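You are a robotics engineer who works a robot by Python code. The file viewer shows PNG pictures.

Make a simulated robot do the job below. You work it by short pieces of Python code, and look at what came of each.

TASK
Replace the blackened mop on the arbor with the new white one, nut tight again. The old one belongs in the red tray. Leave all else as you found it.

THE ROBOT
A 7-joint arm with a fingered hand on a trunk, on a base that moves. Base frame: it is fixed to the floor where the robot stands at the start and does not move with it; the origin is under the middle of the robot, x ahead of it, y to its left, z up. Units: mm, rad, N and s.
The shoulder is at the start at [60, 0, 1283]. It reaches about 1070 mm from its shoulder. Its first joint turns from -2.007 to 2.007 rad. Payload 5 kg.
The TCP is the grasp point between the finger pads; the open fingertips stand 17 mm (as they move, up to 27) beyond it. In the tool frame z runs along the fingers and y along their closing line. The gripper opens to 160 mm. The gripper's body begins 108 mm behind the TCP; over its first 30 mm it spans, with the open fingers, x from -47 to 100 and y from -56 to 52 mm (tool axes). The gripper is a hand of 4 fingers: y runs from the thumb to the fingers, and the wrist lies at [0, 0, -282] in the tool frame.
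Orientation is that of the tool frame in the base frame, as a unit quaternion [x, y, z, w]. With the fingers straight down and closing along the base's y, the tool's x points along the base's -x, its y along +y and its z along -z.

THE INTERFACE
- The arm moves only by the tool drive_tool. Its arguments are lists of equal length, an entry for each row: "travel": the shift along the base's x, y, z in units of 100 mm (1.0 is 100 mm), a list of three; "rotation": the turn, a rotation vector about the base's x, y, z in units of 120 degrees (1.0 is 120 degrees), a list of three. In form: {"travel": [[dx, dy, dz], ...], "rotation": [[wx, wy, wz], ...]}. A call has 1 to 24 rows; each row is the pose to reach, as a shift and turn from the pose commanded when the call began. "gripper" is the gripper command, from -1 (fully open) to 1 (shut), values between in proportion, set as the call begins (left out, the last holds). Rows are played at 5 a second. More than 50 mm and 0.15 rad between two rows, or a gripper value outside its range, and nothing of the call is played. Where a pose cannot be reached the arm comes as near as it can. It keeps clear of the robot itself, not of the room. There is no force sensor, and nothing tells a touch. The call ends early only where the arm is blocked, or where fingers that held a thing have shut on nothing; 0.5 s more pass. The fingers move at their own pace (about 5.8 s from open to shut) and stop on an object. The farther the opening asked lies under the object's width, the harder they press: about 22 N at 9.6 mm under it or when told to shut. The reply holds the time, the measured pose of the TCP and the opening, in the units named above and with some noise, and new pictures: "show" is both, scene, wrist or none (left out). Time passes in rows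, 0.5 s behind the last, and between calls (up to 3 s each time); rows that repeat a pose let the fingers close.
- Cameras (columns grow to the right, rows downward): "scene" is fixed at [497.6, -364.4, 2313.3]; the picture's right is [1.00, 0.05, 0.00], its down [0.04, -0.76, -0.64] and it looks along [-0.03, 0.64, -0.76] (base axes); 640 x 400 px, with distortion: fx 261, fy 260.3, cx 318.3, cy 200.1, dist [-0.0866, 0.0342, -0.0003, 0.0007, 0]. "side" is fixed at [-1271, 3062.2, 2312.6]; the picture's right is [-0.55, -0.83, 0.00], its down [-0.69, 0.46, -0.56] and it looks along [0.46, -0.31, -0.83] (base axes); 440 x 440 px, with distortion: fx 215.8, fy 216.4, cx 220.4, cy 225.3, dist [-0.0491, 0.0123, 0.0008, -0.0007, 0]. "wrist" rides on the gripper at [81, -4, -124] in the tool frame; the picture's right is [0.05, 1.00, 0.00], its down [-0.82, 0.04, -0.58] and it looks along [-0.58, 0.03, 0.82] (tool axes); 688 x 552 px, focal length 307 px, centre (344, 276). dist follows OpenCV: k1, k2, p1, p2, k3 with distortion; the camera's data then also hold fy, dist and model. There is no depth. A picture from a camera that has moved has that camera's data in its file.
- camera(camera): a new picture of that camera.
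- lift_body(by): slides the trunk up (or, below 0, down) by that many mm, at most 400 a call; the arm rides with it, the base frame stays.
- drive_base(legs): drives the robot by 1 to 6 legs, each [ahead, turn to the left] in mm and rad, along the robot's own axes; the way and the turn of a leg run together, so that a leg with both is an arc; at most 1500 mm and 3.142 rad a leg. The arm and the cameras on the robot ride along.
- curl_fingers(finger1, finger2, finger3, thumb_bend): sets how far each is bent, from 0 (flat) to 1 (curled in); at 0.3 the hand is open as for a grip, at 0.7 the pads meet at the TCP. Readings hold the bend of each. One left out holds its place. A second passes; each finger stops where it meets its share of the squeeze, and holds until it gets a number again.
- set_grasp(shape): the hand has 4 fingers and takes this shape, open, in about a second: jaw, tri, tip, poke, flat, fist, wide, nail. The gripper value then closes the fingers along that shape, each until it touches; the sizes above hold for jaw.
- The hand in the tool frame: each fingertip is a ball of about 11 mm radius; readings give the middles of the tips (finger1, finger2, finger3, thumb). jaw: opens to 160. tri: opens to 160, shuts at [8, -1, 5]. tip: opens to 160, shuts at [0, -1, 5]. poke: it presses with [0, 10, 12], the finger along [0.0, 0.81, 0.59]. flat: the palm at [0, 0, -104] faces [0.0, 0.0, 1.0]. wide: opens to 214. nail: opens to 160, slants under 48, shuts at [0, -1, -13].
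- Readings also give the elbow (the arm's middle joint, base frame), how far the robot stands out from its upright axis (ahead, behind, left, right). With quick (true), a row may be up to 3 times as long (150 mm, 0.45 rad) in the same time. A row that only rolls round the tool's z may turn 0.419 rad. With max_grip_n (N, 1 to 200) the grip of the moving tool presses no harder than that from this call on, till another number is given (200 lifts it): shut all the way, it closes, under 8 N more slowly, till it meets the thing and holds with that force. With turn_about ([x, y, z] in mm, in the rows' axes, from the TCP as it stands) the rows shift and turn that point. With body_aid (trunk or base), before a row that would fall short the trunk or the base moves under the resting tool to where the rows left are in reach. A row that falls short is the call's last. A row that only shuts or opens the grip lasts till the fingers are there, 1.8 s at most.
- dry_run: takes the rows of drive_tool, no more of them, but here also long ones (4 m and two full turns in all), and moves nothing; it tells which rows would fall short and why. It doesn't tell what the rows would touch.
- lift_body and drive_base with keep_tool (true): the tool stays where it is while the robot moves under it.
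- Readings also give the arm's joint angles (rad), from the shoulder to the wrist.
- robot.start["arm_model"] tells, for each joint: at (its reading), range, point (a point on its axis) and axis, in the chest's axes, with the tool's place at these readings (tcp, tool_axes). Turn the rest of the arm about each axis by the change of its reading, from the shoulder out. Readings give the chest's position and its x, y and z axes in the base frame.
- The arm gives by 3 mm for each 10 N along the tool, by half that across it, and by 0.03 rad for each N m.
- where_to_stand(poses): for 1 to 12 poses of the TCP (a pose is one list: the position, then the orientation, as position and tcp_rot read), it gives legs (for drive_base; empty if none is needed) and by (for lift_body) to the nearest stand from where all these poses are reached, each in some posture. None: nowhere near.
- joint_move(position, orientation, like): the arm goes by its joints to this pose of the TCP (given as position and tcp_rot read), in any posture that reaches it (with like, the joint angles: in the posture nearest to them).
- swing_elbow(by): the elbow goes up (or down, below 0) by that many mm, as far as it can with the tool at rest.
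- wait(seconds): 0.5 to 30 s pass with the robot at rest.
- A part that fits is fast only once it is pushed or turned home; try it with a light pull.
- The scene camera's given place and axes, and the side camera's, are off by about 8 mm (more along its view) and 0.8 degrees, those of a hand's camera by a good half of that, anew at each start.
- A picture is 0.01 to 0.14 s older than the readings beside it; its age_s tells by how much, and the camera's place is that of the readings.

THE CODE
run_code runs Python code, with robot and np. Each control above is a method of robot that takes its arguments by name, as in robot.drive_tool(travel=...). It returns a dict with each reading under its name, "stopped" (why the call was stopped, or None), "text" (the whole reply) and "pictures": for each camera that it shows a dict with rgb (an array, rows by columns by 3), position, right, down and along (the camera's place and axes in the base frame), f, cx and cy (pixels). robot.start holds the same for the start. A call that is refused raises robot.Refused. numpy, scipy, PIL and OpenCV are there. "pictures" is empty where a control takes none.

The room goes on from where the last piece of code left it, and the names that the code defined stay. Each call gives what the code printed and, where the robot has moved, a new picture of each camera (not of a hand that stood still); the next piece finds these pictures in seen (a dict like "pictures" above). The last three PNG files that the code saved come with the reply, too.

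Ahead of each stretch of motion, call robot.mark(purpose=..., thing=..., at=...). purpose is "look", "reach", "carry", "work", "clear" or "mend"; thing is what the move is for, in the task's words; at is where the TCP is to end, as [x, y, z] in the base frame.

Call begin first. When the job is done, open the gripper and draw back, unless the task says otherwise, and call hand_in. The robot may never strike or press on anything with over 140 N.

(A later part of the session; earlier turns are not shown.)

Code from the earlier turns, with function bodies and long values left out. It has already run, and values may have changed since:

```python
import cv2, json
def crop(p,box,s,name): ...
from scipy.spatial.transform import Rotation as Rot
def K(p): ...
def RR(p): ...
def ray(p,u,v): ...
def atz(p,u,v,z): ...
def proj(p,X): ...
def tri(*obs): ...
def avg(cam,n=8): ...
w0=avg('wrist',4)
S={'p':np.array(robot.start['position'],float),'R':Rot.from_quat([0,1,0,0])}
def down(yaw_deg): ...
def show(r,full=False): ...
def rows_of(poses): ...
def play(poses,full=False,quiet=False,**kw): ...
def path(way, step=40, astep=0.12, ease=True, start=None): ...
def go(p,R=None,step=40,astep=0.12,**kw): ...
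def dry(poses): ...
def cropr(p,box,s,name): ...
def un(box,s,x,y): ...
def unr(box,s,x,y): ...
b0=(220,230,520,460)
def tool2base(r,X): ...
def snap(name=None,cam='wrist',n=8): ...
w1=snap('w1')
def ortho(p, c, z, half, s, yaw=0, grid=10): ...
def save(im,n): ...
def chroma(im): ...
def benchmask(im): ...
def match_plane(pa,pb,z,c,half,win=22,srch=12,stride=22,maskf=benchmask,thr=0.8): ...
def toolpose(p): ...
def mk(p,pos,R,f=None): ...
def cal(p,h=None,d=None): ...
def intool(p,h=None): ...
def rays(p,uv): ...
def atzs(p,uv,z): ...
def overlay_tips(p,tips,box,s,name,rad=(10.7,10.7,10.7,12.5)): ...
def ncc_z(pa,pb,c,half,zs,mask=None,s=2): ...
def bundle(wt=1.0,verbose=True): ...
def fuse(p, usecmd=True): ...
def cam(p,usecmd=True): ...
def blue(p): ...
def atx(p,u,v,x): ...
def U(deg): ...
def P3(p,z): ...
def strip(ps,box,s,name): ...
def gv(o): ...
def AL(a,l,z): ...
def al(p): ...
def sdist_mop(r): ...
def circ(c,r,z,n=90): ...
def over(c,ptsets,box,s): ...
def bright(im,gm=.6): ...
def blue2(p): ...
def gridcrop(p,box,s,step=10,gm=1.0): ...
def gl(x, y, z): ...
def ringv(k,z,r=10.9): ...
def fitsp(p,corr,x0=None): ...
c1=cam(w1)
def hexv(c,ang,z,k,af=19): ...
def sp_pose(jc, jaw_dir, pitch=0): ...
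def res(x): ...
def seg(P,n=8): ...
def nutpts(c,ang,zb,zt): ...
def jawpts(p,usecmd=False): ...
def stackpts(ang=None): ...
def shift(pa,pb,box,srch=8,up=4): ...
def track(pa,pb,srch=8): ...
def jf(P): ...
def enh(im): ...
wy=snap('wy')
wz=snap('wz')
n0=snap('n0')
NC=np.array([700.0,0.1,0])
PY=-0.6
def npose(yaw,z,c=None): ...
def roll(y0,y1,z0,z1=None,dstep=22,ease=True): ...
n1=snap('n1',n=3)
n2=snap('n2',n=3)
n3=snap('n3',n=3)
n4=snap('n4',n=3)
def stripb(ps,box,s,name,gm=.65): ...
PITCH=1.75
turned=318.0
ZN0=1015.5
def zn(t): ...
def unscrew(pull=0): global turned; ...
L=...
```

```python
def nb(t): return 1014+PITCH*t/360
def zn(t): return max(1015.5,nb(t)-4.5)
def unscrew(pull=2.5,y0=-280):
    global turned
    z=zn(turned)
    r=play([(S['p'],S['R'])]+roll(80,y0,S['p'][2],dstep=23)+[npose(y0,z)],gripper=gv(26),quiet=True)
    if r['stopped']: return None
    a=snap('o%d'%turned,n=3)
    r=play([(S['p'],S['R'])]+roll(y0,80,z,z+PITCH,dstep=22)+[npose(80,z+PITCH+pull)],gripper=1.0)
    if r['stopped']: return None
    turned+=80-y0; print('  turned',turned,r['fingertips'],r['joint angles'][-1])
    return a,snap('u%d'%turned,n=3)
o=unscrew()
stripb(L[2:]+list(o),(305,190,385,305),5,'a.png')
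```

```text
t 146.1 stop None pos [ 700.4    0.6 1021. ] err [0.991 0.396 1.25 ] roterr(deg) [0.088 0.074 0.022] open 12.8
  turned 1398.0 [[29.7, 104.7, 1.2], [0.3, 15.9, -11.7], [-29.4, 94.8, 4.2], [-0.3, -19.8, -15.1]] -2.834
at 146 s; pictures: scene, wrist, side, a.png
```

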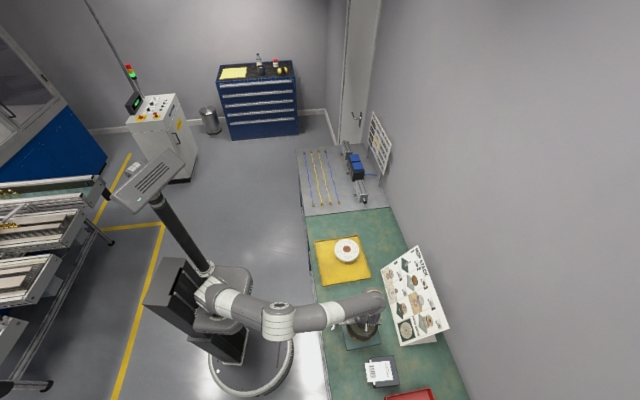

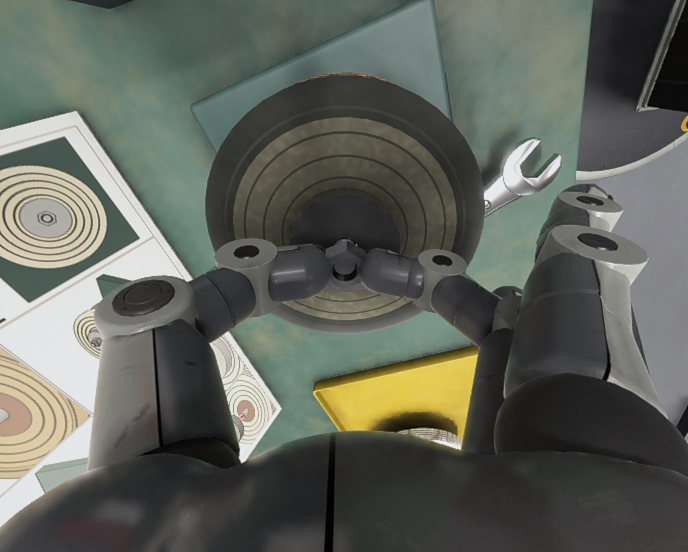

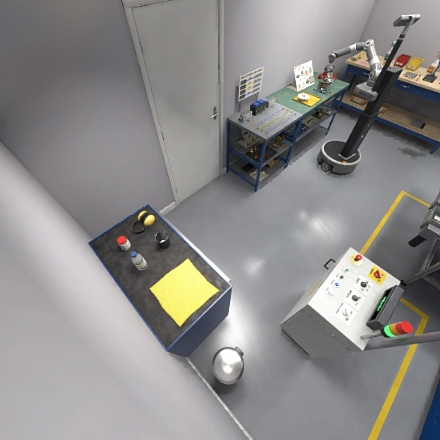

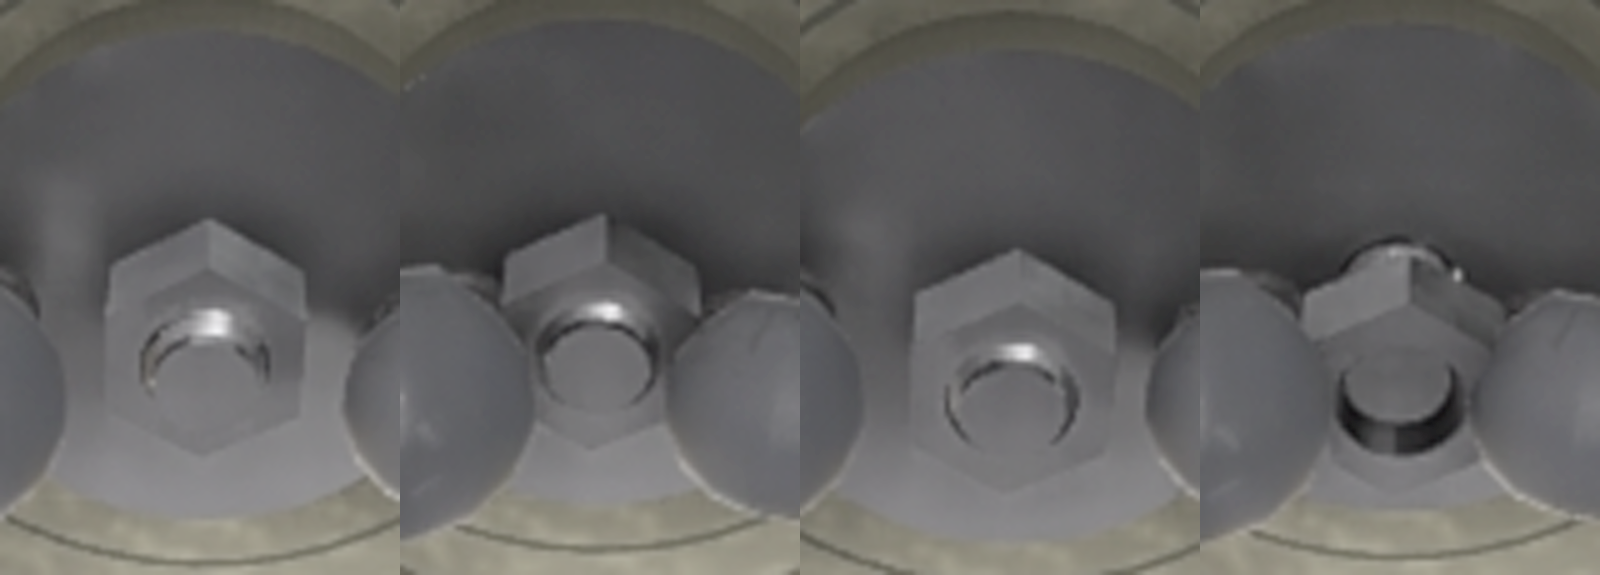

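```python
NP=np.array([542,150,0])
robot.mark(purpose='carry',thing='nut',at=[542,150,880])
r=play(path([npose(80,1052)],step=8),full=True)
m0=snap('m0',n=3)
if not r['stopped'] and r['opening']>8:
    r=play(path([([640,60,1056],down(80)),([560,135,1030],down(84)),(P3(NP,985),down(86)),(P3(NP,900),down(86))],step=32)+[(P3(NP,z),down(86)) for z in (892,886,882,880)],full=True)
    m1=snap('m1',n=3)
    stripb([m0,m1],(305,190,385,305),6,'a.png')
```

```text
t 147.7 stop None pos [ 698.7    0.5 1053. ] err [-0.709  0.296  1.   ] roterr(deg) [0.088 0.074 0.022] open 12.8
 joints [0.515, 0.948, 0.843, 1.426, -1.11, 1.304, -2.873] tips [[29.7, 104.7, 1.2], [0.3, 15.9, -11.7], [-29.4, 94.8, 4.2], [-0.3, -19.8, -15.1]] bend [0.17, 0.72, 0.27, 0.57] elbow [360.9, -136.7, 1484.0] chest [0.4, -1.1, 1280.3]
t 151.2 stop None pos [541.3 149.9 879.4] err [-0.7 -0.1 -0.6] roterr(deg) [0.011 0.324 0.19 ] open 12.8
 joints [0.291, 1.033, 0.726, 1.894, -1.314, 0.805, -2.154] tips [[29.9, 105.1, 0.2], [0.3, 15.9, -11.7], [-29.4, 94.8, 4.2], [-0.3, -19.8, -15.1]] bend [0.17, 0.72, 0.27, 0.57] elbow [399.9, -76.1, 1454.1] chest [0.7, 0.2, 1281.8]
at 151 s; pictures: scene, wrist, side, a.png
```

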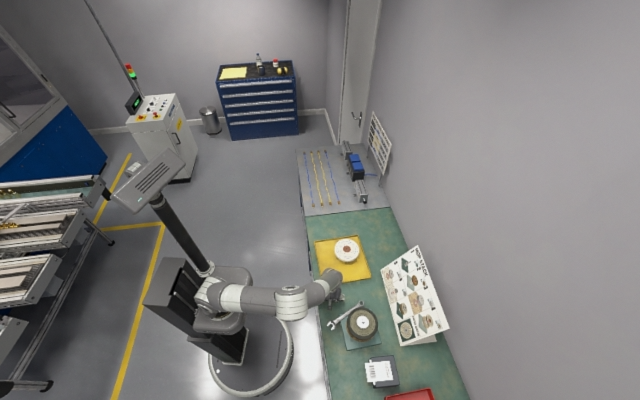

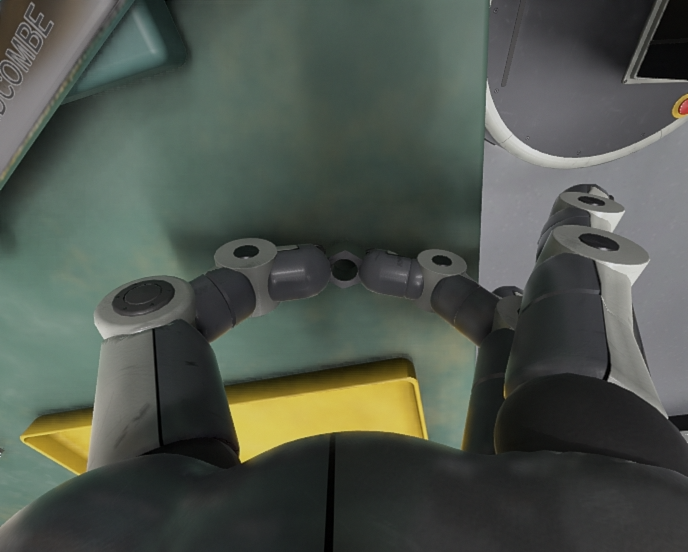

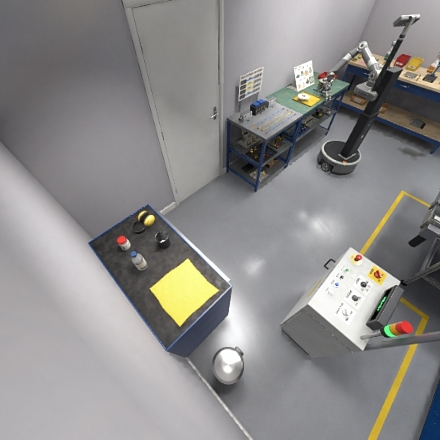

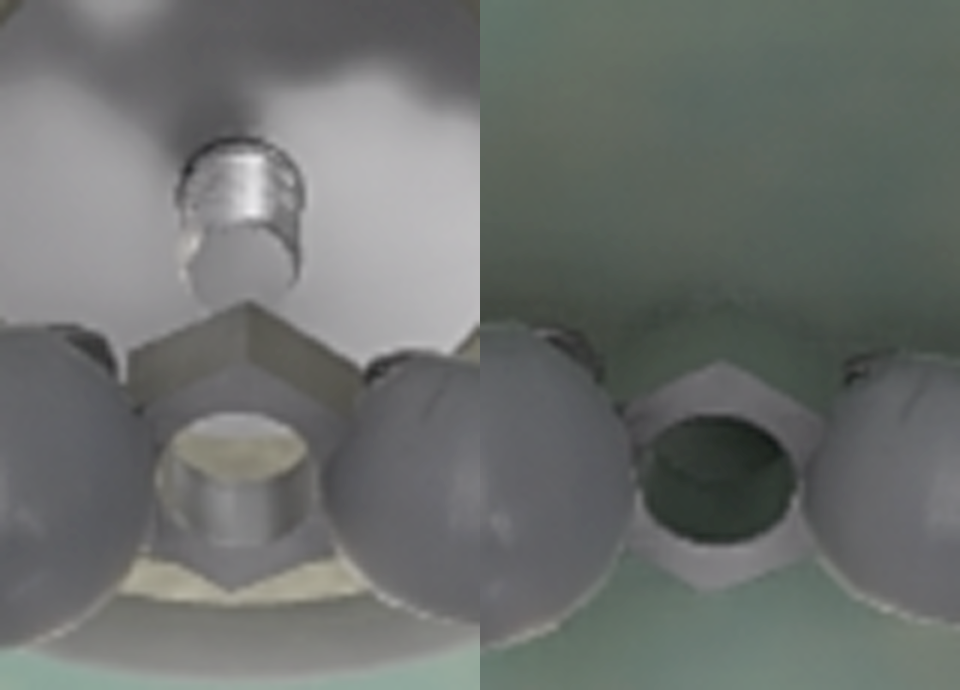

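```python
play([(P3(NP,878.3),down(86))])
r=play([(S['p'],S['R'])],gripper=gv(28),full=True)
m2=snap('m2',n=3)
robot.mark(purpose='reach',thing='flange',at=[NC[0],NC[1],1003])
r=play(path([(P3(NP,915),down(86))],step=15),gripper=gv(68))
m3=snap('m3',n=3)
r=play(path([(P3(NP,990),down(80)),([575,120,1050],down(60)),npose(0,1055)],step=35,astep=.148))
r=play(roll(0,-257,1055,dstep=23))
r=play(path([npose(-257,1026)],step=12),full=True)
f0=snap('f0',n=3)
stripb([m2,m3],(305,150,385,305),6,'a.png')
save(np.hstack([bright(ortho(cam(f0,False),NC,z,(45,45),8),.8) for z in (1013.5,1030)]),'c.png')
```

```text
t 151.7 stop None pos [542.9 149.6 877.3] err [ 0.9 -0.4 -1. ] roterr(deg) [0.011 0.324 0.19 ] open 12.9
t 153.2 stop None pos [542.9 149.7 877.7] err [ 0.9 -0.3 -0.6] roterr(deg) [0.011 0.324 0.352] open 32.9
 joints [0.29, 1.037, 0.724, 1.892, -1.316, 0.801, -2.152] tips [[30.1, 124.1, -13.6], [-0.2, 27.2, -11.4], [-30.2, 122.7, -13.8], [0.0, -28.8, -13.9]] bend [0.02, 0.67, 0.02, 0.52] elbow [399.1, -75.0, 1453.0] chest [0.5, 0.3, 1281.8]
t 154.5 stop None pos [541.9 149.5 915.7] err [-0.1 -0.5  0.7] roterr(deg) [0.006 0.162 0.19 ] open 67.4
t 158.2 stop None pos [ 699.    -2.2 1056.2] err [-1.  -2.9  1.2] roterr(deg) [ 0.115 -0.115  0.229] open 67.4
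t 161.8 stop None pos [ 700.    -0.4 1055.9] err [ 0.585 -0.365  0.9  ] roterr(deg) [0.161 0.018 0.164] open 67.5
t 163.0 stop None pos [ 700.4    1.6 1025.5] err [ 0.985  1.635 -0.5  ] roterr(deg) [0.143 0.179 0.164] open 67.5
 joints [-0.12, 0.819, -0.185, 1.428, -0.113, 1.07, 2.51] tips [[30.0, 121.4, -11.7], [0.4, 44.3, 2.3], [-29.8, 125.3, -14.4], [-0.2, -47.3, 1.1]] bend [0.03, 0.54, 0.02, 0.5] elbow [365.6, 31.8, 1516.3] chest [0.1, -0.5, 1283.0]
at 163 s; pictures: scene, wrist, side, a.png, c.png
```

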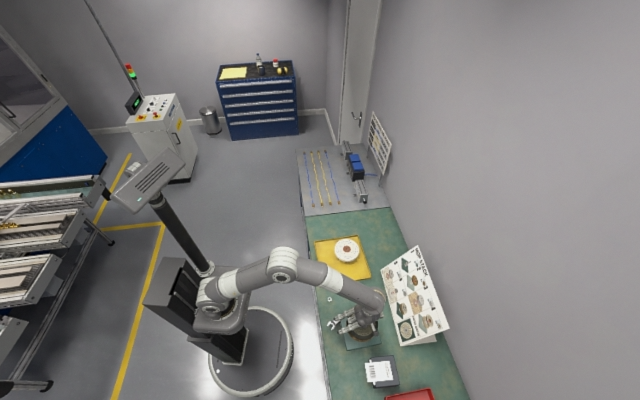

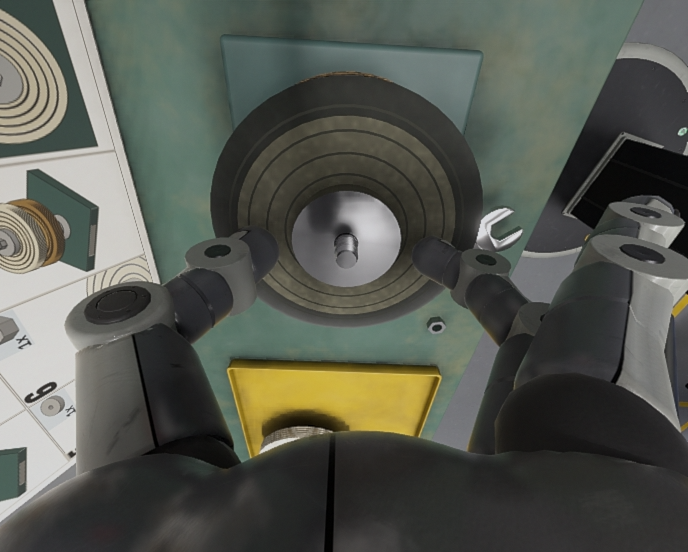

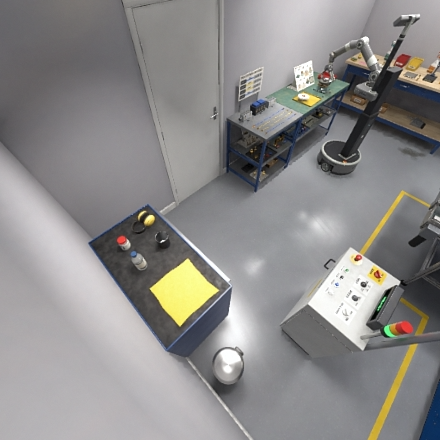

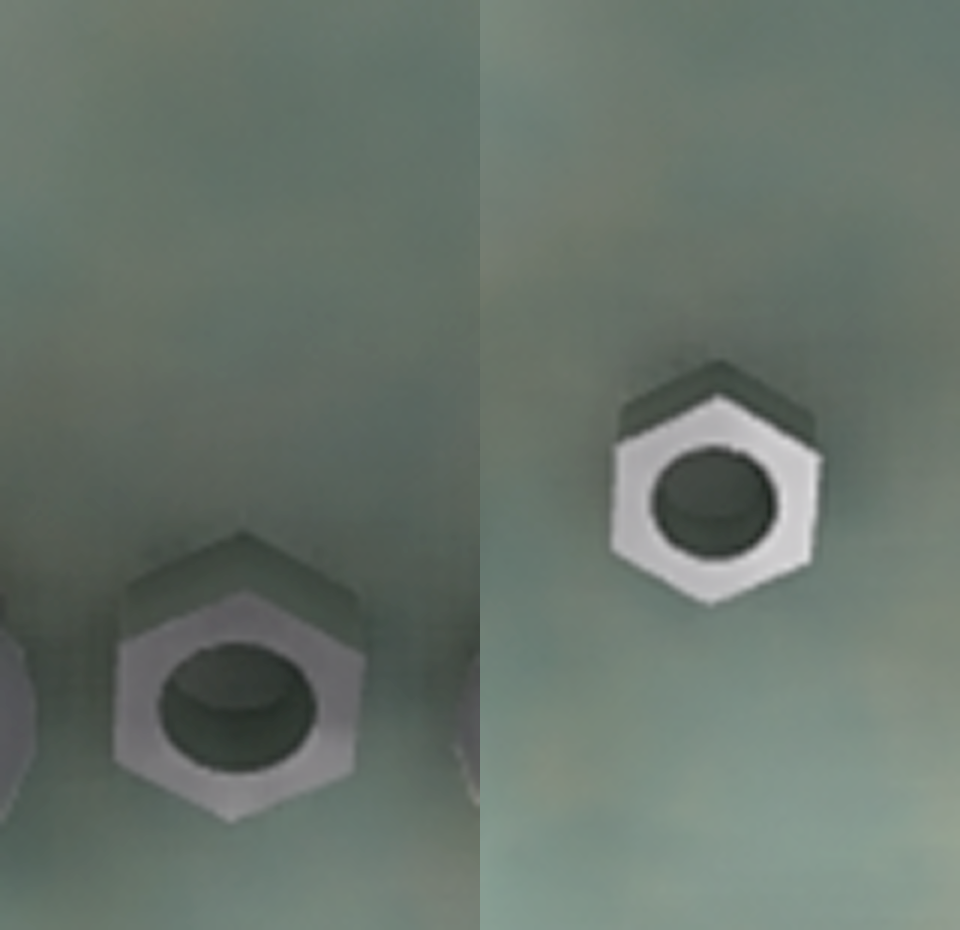

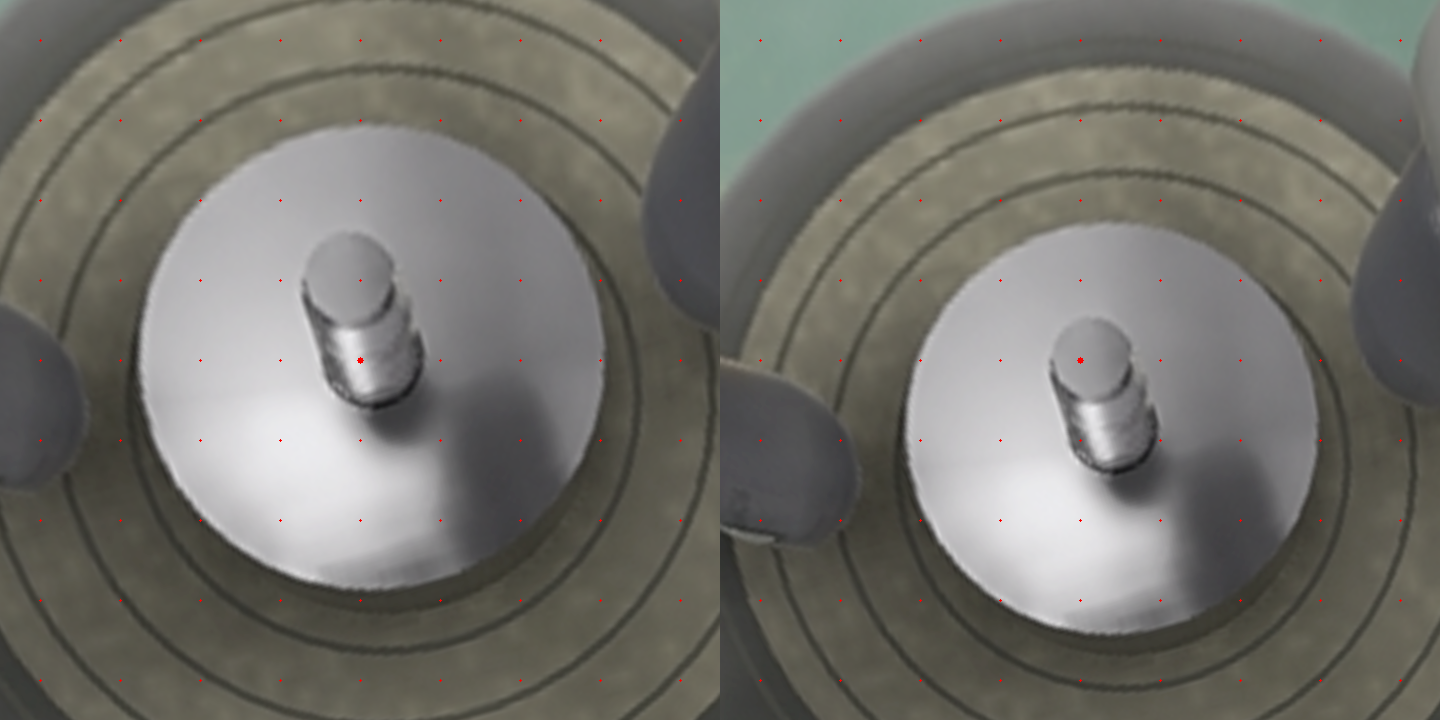

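```python
NC=np.array([700.4,0.1,0])
r=play([npose(-257,z) for z in (1022,1017,1013,1011)],gripper=gv(61),full=True)
f1=snap('f1',n=3)
r=play([npose(-257,z) for z in (1008,1005.5,1004,1004,1004,1004,1004)],gripper=1.0,full=True)
f2=snap('f2',n=3)
robot.mark(purpose='carry',thing='flange',at=[655,-305,884])
r=play([npose(-257,z) for z in (1006,1008,1010,1012,1014,1016,1018)],full=True)
f3=snap('f3',n=3)
stripb([f1,f2,f3],(250,170,440,320),2.8,'a.png')
```

```text
t 164.2 stop None pos [ 700.3    2.2 1014. ] err [0.485 2.235 3.   ] roterr(deg) [ 0.269 -0.214  0.235] open 60.3
 joints [-0.12, 0.834, -0.183, 1.435, -0.099, 1.037, 2.515] tips [[30.1, 123.9, -14.9], [0.0, 39.6, -2.0], [-30.2, 124.0, -14.6], [0.2, -40.5, -4.9]] bend [0.02, 0.57, 0.02, 0.43] elbow [369.7, 27.4, 1515.9] chest [-0.2, -0.5, 1283.0]
t 166.0 stop None pos [ 698.9   -0.2 1007.3] err [-0.915 -0.165  3.3  ] roterr(deg) [0.143 0.179 0.164] open 47.7
 joints [-0.12, 0.846, -0.183, 1.429, -0.096, 1.035, 2.515] tips [[30.7, 116.4, -9.1], [0.0, 32.6, -12.1], [-30.0, 116.0, -8.0], [0.6, -38.1, -11.3]] bend [0.08, 0.63, 0.09, 0.46] elbow [374.0, 31.9, 1507.9] chest [-0.3, -0.5, 1283.0]
t 167.9 stop None pos [ 699.1   -0.8 1016.8] err [-0.715 -0.765 -1.2  ] roterr(deg) [0.143 0.179 0.164] open 44.7
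 joints [-0.122, 0.827, -0.188, 1.436, -0.101, 1.051, 2.51] tips [[29.5, 110.1, -4.5], [-0.6, 31.6, -10.4], [-29.8, 113.1, -4.5], [0.2, -35.8, -13.1]] bend [0.15, 0.63, 0.12, 0.46] elbow [368.2, 29.0, 1513.8] chest [0.2, -0.5, 1283.0]
at 168 s; pictures: scene, wrist, side, a.png
```

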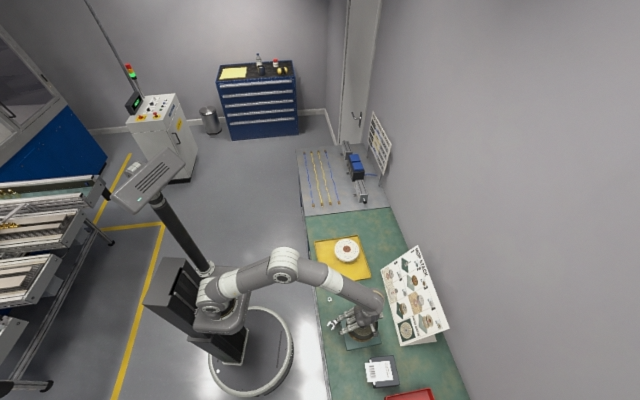

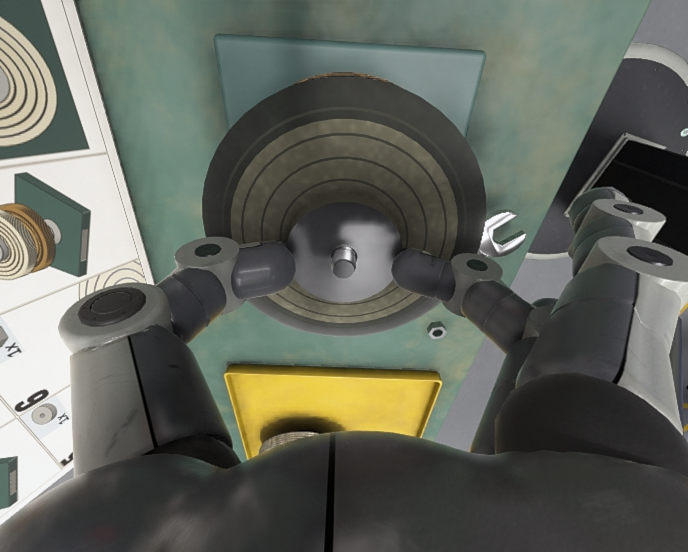

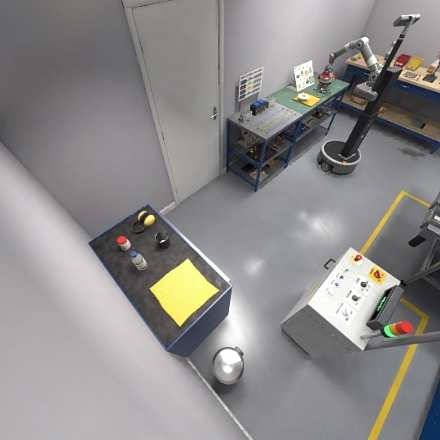

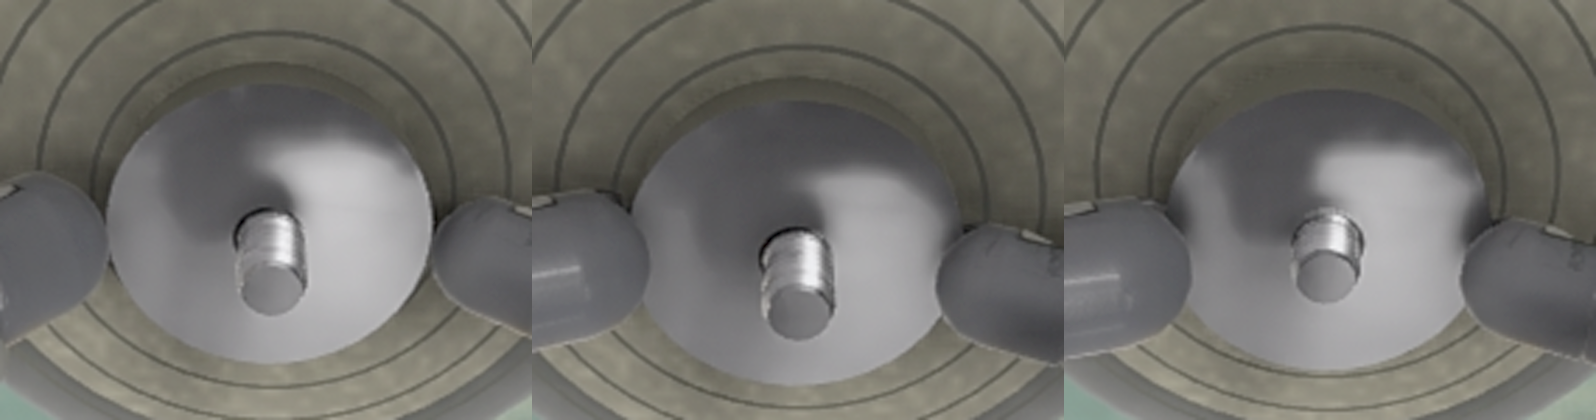

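```python
r=play([npose(-257,z) for z in (1020,1023,1026,1028)],full=True)
f4=snap('f4',n=3)
stripb([f2,f3,f4],(250,170,440,320),2.8,'a.png')
```

```text
t 169.2 stop None pos [ 699.7    1.4 1028.7] err [-0.115  1.435  0.7  ] roterr(deg) [0.143 0.179 0.164] open 44.3
 joints [-0.126, 0.813, -0.192, 1.433, -0.108, 1.072, 2.505] tips [[30.0, 97.8, 3.0], [-0.6, 31.6, -10.4], [-29.9, 98.1, 2.8], [0.4, -37.2, -12.7]] bend [0.24, 0.63, 0.24, 0.46] elbow [366.5, 28.9, 1519.2] chest [0.3, -0.5, 1283.0]
at 169 s; pictures: scene, wrist, side, a.png
```

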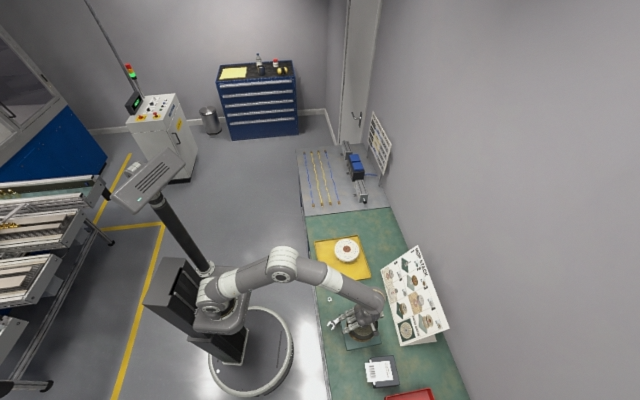

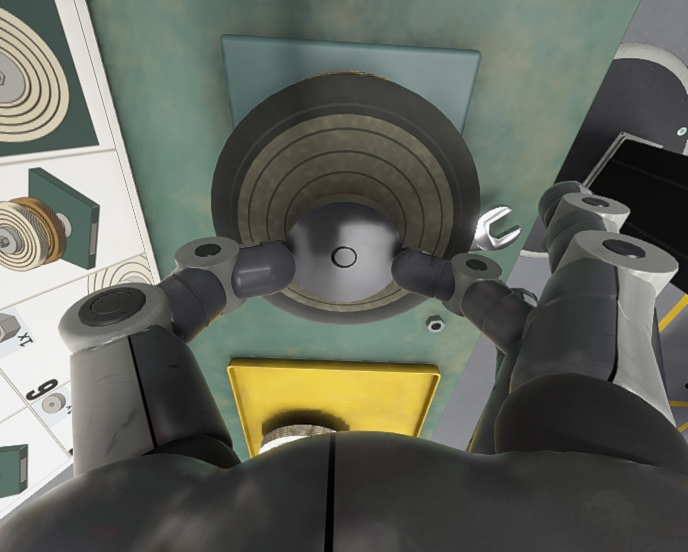

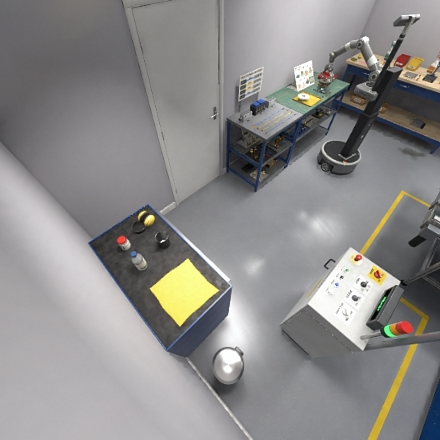

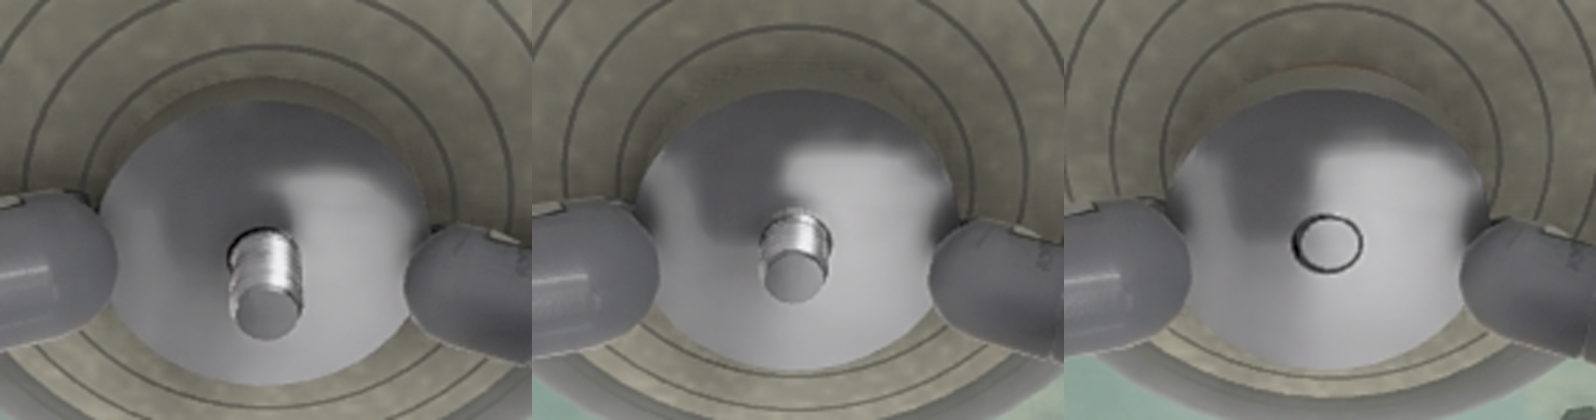

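```python
c0=cam(w0); cy=cam(wy)
print('label',tri((c0,*un(b0,4,680,400)),(cy,318,392)),tri((c0,*un(b0,4,848,392)),(cy,327,356)))
print('printer top back',tri((c0,*un(b0,4,863,580)),(cy,436,360)))
print('printer foot',atz(c0,*un(b0,4,626,351),879),atz(c0,*un(b0,4,848,339),879))
print('red',tri((c0,*un(b0,4,598,696)),(cy,481,415)),tri((c0,*un(b0,4,563,473)),(c1,88,304)))
for z in (925,935): print(z,[atz(c0,*un(b0,4,*e),z) for e in [(181,510),(567,470),(602,699),(276,726)]])
print('foot',[atz(c0,*un(b0,4,*e),879) for e in [(198,443),(556,408)]])
save(ortho(c0,(780,-280),879,(280,300),2,grid=50),'a.png')
```

```text
label (array([ 714.479, -243.66 ,  954.25 ]), [np.float64(0.1), np.float64(0.1)]) (array([ 706.113, -166.627,  953.631]), [np.float64(0.0), np.float64(0.0)])
printer top back (array([ 842.335, -130.63 ,  953.227]), [np.float64(0.0), np.float64(0.0)])
printer foot [ 753.993 -259.013  879.   ] [ 739.872 -142.808  879.   ]
red (array([ 995.504, -255.929,  928.645]), [np.float64(1.0), np.float64(1.0)]) (array([ 805.455, -290.475,  919.515]), [np.float64(0.0), np.float64(0.0)])
925 [array([ 838.555, -494.703,  925.   ]), array([ 796.886, -289.181,  925.   ]), array([1002.357, -252.52 ,  925.   ]), array([1042.936, -456.516,  925.   ])]
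935 [array([ 826.492, -491.226,  935.   ]), array([ 785.769, -290.371,  935.   ]), array([ 986.574, -254.543,  935.   ]), array([1026.231, -453.906,  935.   ])]
foot [array([ 835.984, -494.817,  879.   ]), array([ 798.309, -293.426,  879.   ])]
at 169 s; pictures: a.png
```

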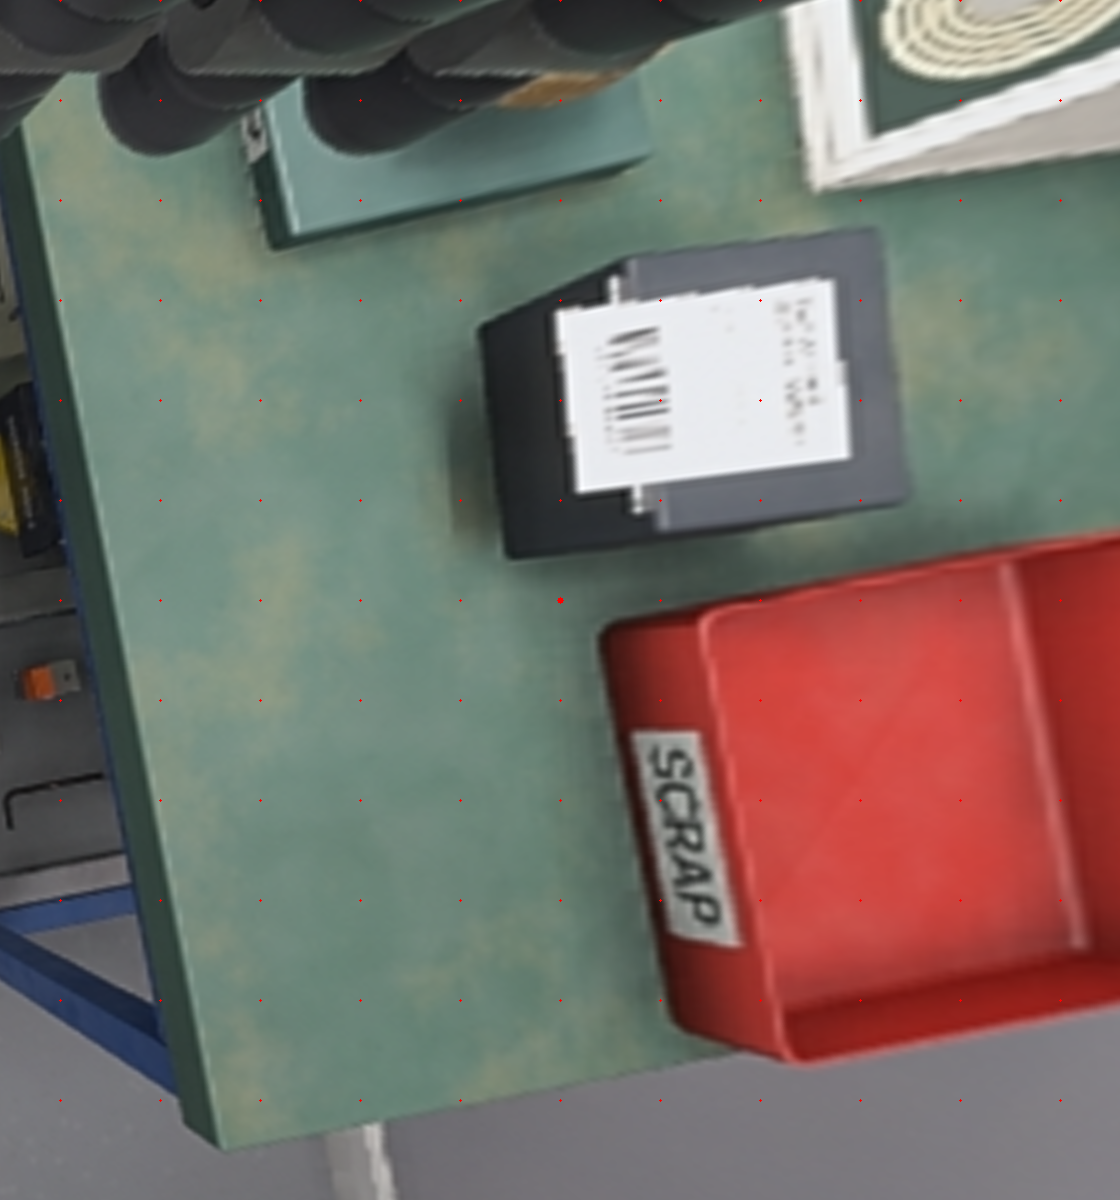

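```python
FP=np.array([636,-330,0]); Rf=down(-258)
r=play([npose(-257,z) for z in (1032,1038,1045,1053)]+path([([680,-60,1058],Rf),([645,-220,1030],Rf),([637,-315,985],Rf),(P3(FP,950),Rf),(P3(FP,905),Rf)],step=32,start=npose(-257,1053))+[(P3(FP,z),Rf) for z in (897,891,887,885)],full=True)
f5=snap('f5',n=3)
stripb([f4,f5],(250,170,440,320),2.8,'a.png')
```

```text
t 174.1 stop None pos [ 633.2 -330.8  887.9] err [-2.8 -0.8  2.9] roterr(deg) [ 0.089 -0.072  0.34 ] open 44.3
 joints [0.422, 1.103, -0.164, 1.278, -0.03, 0.908, 2.039] tips [[30.2, 93.8, 4.5], [0.1, 31.4, -11.1], [-29.4, 95.0, 3.7], [0.6, -37.4, -11.3]] bend [0.27, 0.64, 0.27, 0.46] elbow [388.2, -154.0, 1419.9] chest [-0.7, -0.7, 1282.7]
at 174 s; pictures: scene, wrist, side, a.png
```

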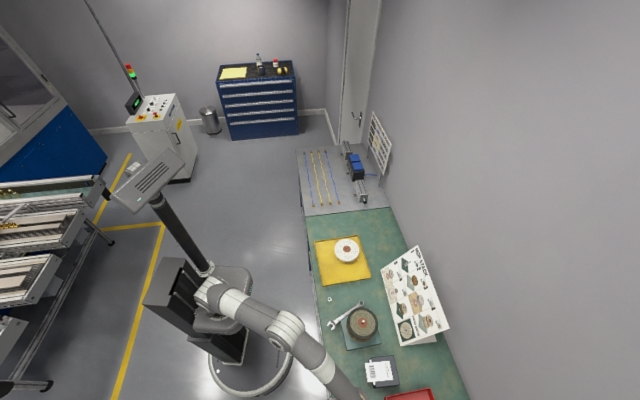

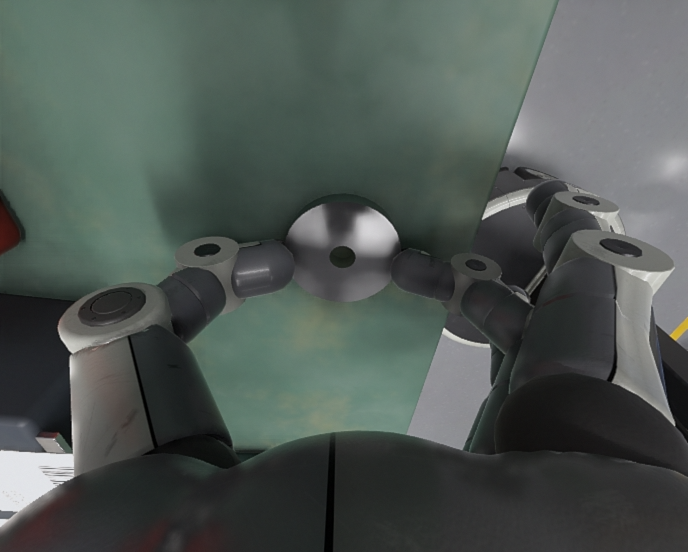

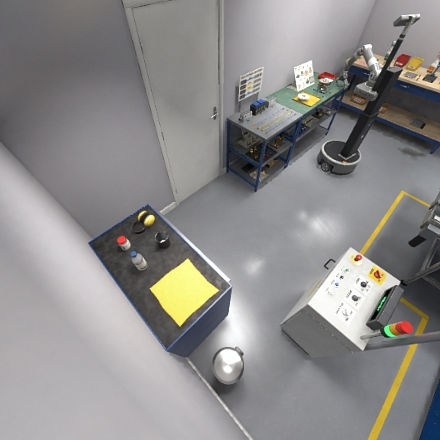

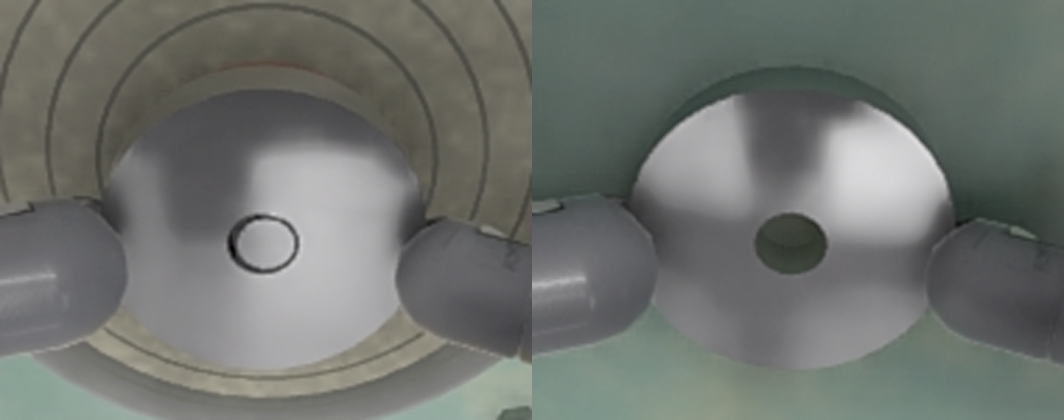

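```python
robot.mark(purpose='clear',thing='flange',at=[636,-330,930])
r=play([(P3(FP,886.5),Rf),(P3(FP,887),Rf),(P3(FP,887),Rf),(P3(FP,888),Rf),(P3(FP,890),Rf),(P3(FP,894),Rf),(P3(FP,905),Rf),(P3(FP,925),Rf),(P3(FP,940),Rf)],gripper=gv(60),full=True)
f6=snap('f6',n=3)
robot.mark(purpose='reach',thing='blackened mop',at=[NC[0],NC[1],1000])
r=robot.set_grasp(shape='wide'); print(r['fingertips'],r['opening'])
def lean(yaw,deg): return Rot.from_rotvec(-U(yaw+90)*np.radians(deg))*down(yaw)
Rm=lean(-34.5,6); print(Rm.apply([0,0,1]))
r=play(path([([630,-310,1030],down(-225)),([650,-190,1075],down(-145)),(P3(NC,1065),Rm)],step=35,astep=.148),gripper=1-2*178/214)
r=go(P3(NC,1035),step=15,full=True)
o0=snap('o0',n=3)
save(bright(ortho(cam(o0,False),NC,1004,(110,110),4),.8),'c.png')
save(bright(ortho(cam(f6,False),FP,889,(50,50),6),.8),'b.png')
sets=[circ(NC,74.5,z) for z in (1004,984,974)]
save(over(cam(w1),sets,(240,200,440,390),5),'a.png')
```

```text
t 176.4 stop None pos [ 636.1 -331.   942. ] err [ 0.1 -1.   2. ] roterr(deg) [0.072 0.089 0.34 ] open 60.0
 joints [0.407, 1.009, -0.187, 1.309, -0.051, 0.988, 2.014] tips [[30.4, 122.2, -12.7], [-0.1, 41.4, -2.6], [-30.1, 125.2, -14.5], [-0.5, -42.1, -4.8]] bend [0.02, 0.56, 0.02, 0.42] elbow [377.1, -145.7, 1456.9] chest [-0.3, -0.7, 1282.5]
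[[30.5, 120.6, -12.9], [-0.6, 117.0, -11.2], [-30.3, 118.9, -11.8], [0.9, -113.3, -10.7]] 171.8
[ 0.086 -0.059 -0.995]
t 182.7 stop None pos [ 688.9  -50.1 1070.2] err [ 1.708 -0.382  2.579] roterr(deg) [-0.054 -0.134  0.348] open 174.3
t 184.0 stop None pos [ 698.6   -1.6 1065.6] err [-1.8 -1.7  0.6] roterr(deg) [ 0.116 -0.15   0.397] open 174.3
t 185.0 stop None pos [ 698.2   -1.1 1036.2] err [-2.2 -1.2  1.2] roterr(deg) [ 0.126 -0.159  0.144] open 174.3
 joints [0.363, 0.815, 0.567, 1.545, -0.894, 1.019, -0.805] tips [[29.7, 99.0, 1.1], [-0.5, 99.7, 1.4], [-29.8, 99.8, 1.1], [0.8, -102.3, -0.6]] bend [0.23, 0.23, 0.23, 0.21] elbow [352.9, -90.1, 1522.0] chest [-0.6, 0.0, 1281.7]
at 185 s; pictures: scene, wrist, side, c.png, b.png, a.png
```

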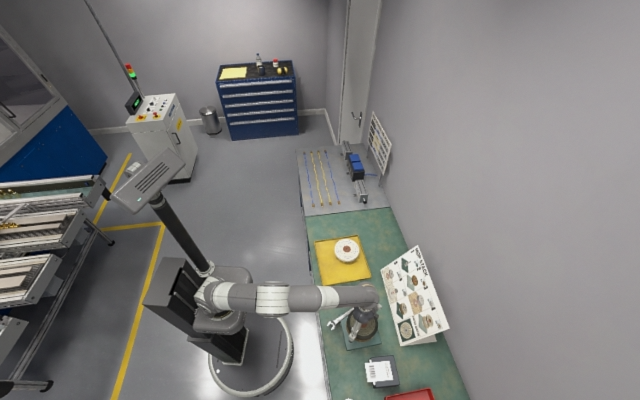

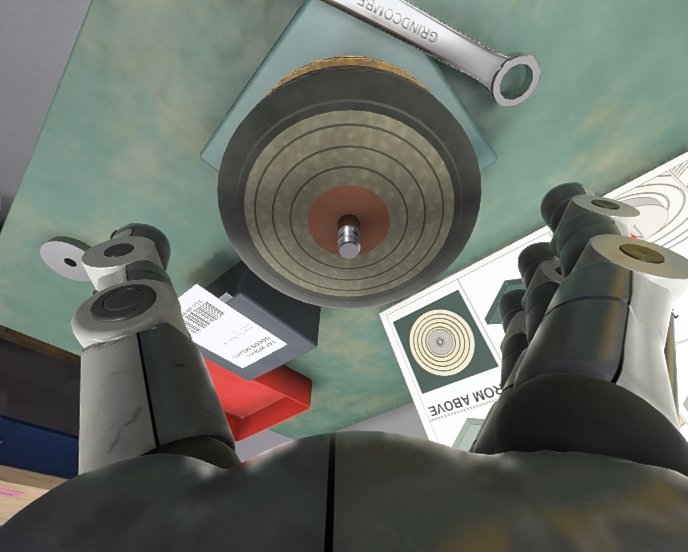

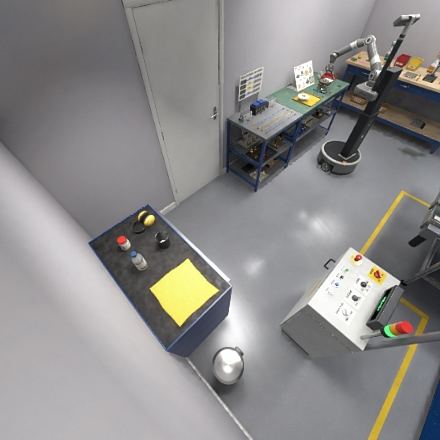

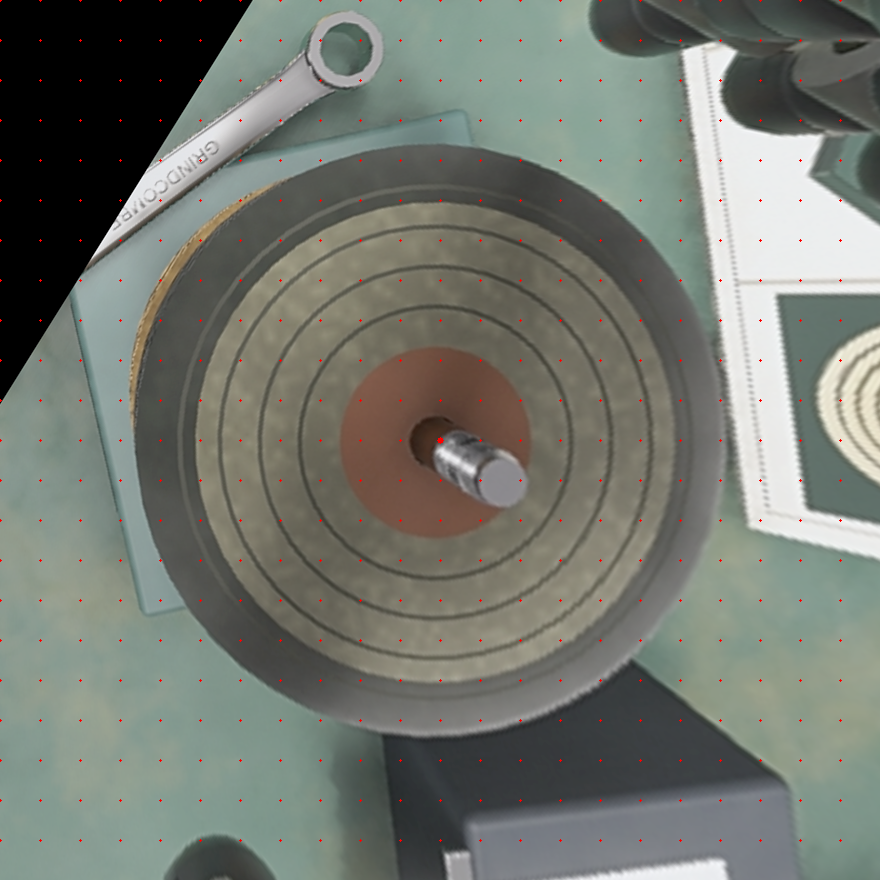

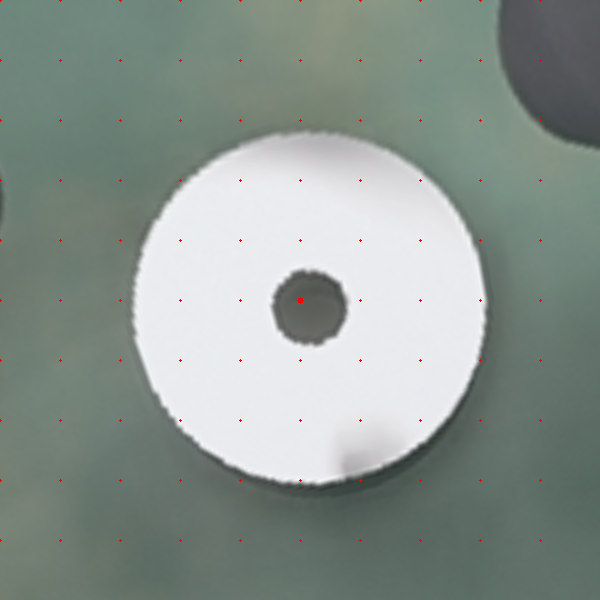

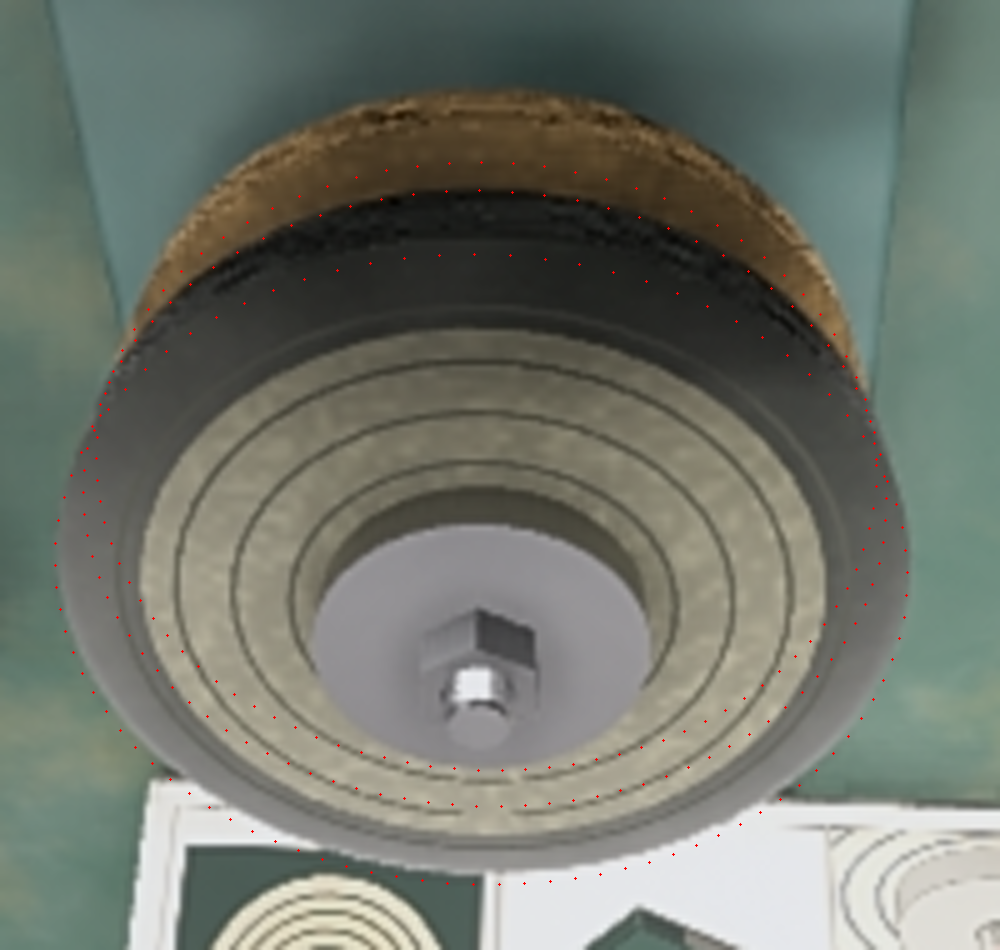

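```python
GO=P3(NC,991)-Rm.apply([0,-0.5,5])
r=go(GO,Rm,step=8,gripper=1-2*166/214)
r=play([(GO,Rm)]*5,gripper=1.0,max_grip_n=14,full=True)
o1=snap('o1',n=3)
robot.mark(purpose='carry',thing='blackened mop',at=[910,-368,900])
r=play([(GO+[0,0,z],Rm) for z in (2,5,9,13,18)],full=True)
o2=snap('o2',n=3)
stripb([o1,o2],(100,40,600,400),1.6,'a.png',.8)
```

```text
t 186.6 stop None pos [701.   -1.2 996.6] err [ 0.748 -2.008  0.627] roterr(deg) [-0.023 -0.233  0.25 ] open 163.7
t 189.3 stop None pos [700.7  -1.6 995.6] err [ 0.448 -2.408 -0.373] roterr(deg) [ 0.305 -0.335  0.267] open 137.4
 joints [0.34, 0.881, 0.536, 1.538, -0.909, 0.949, -0.757] tips [[30.3, 77.1, 6.9], [-0.2, 80.5, 7.5], [-30.2, 74.2, 7.5], [-0.6, -82.8, 5.1]] bend [0.37, 0.35, 0.38, 0.35] elbow [368.0, -88.3, 1501.8] chest [-0.4, 0.1, 1281.7]
t 190.6 stop None pos [ 702.    -1.2 1013.8] err [ 1.748 -2.008 -0.173] roterr(deg) [ 0.195 -0.301  0.261] open 137.0
 joints [0.36, 0.859, 0.567, 1.536, -0.922, 0.99, -0.771] tips [[30.3, 77.1, 6.9], [-0.2, 80.5, 7.5], [-30.2, 74.2, 7.5], [-0.6, -82.8, 5.1]] bend [0.37, 0.35, 0.38, 0.35] elbow [361.0, -90.0, 1508.2] chest [-0.4, 0.0, 1281.4]
at 191 s; pictures: scene, wrist, side, a.png
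```

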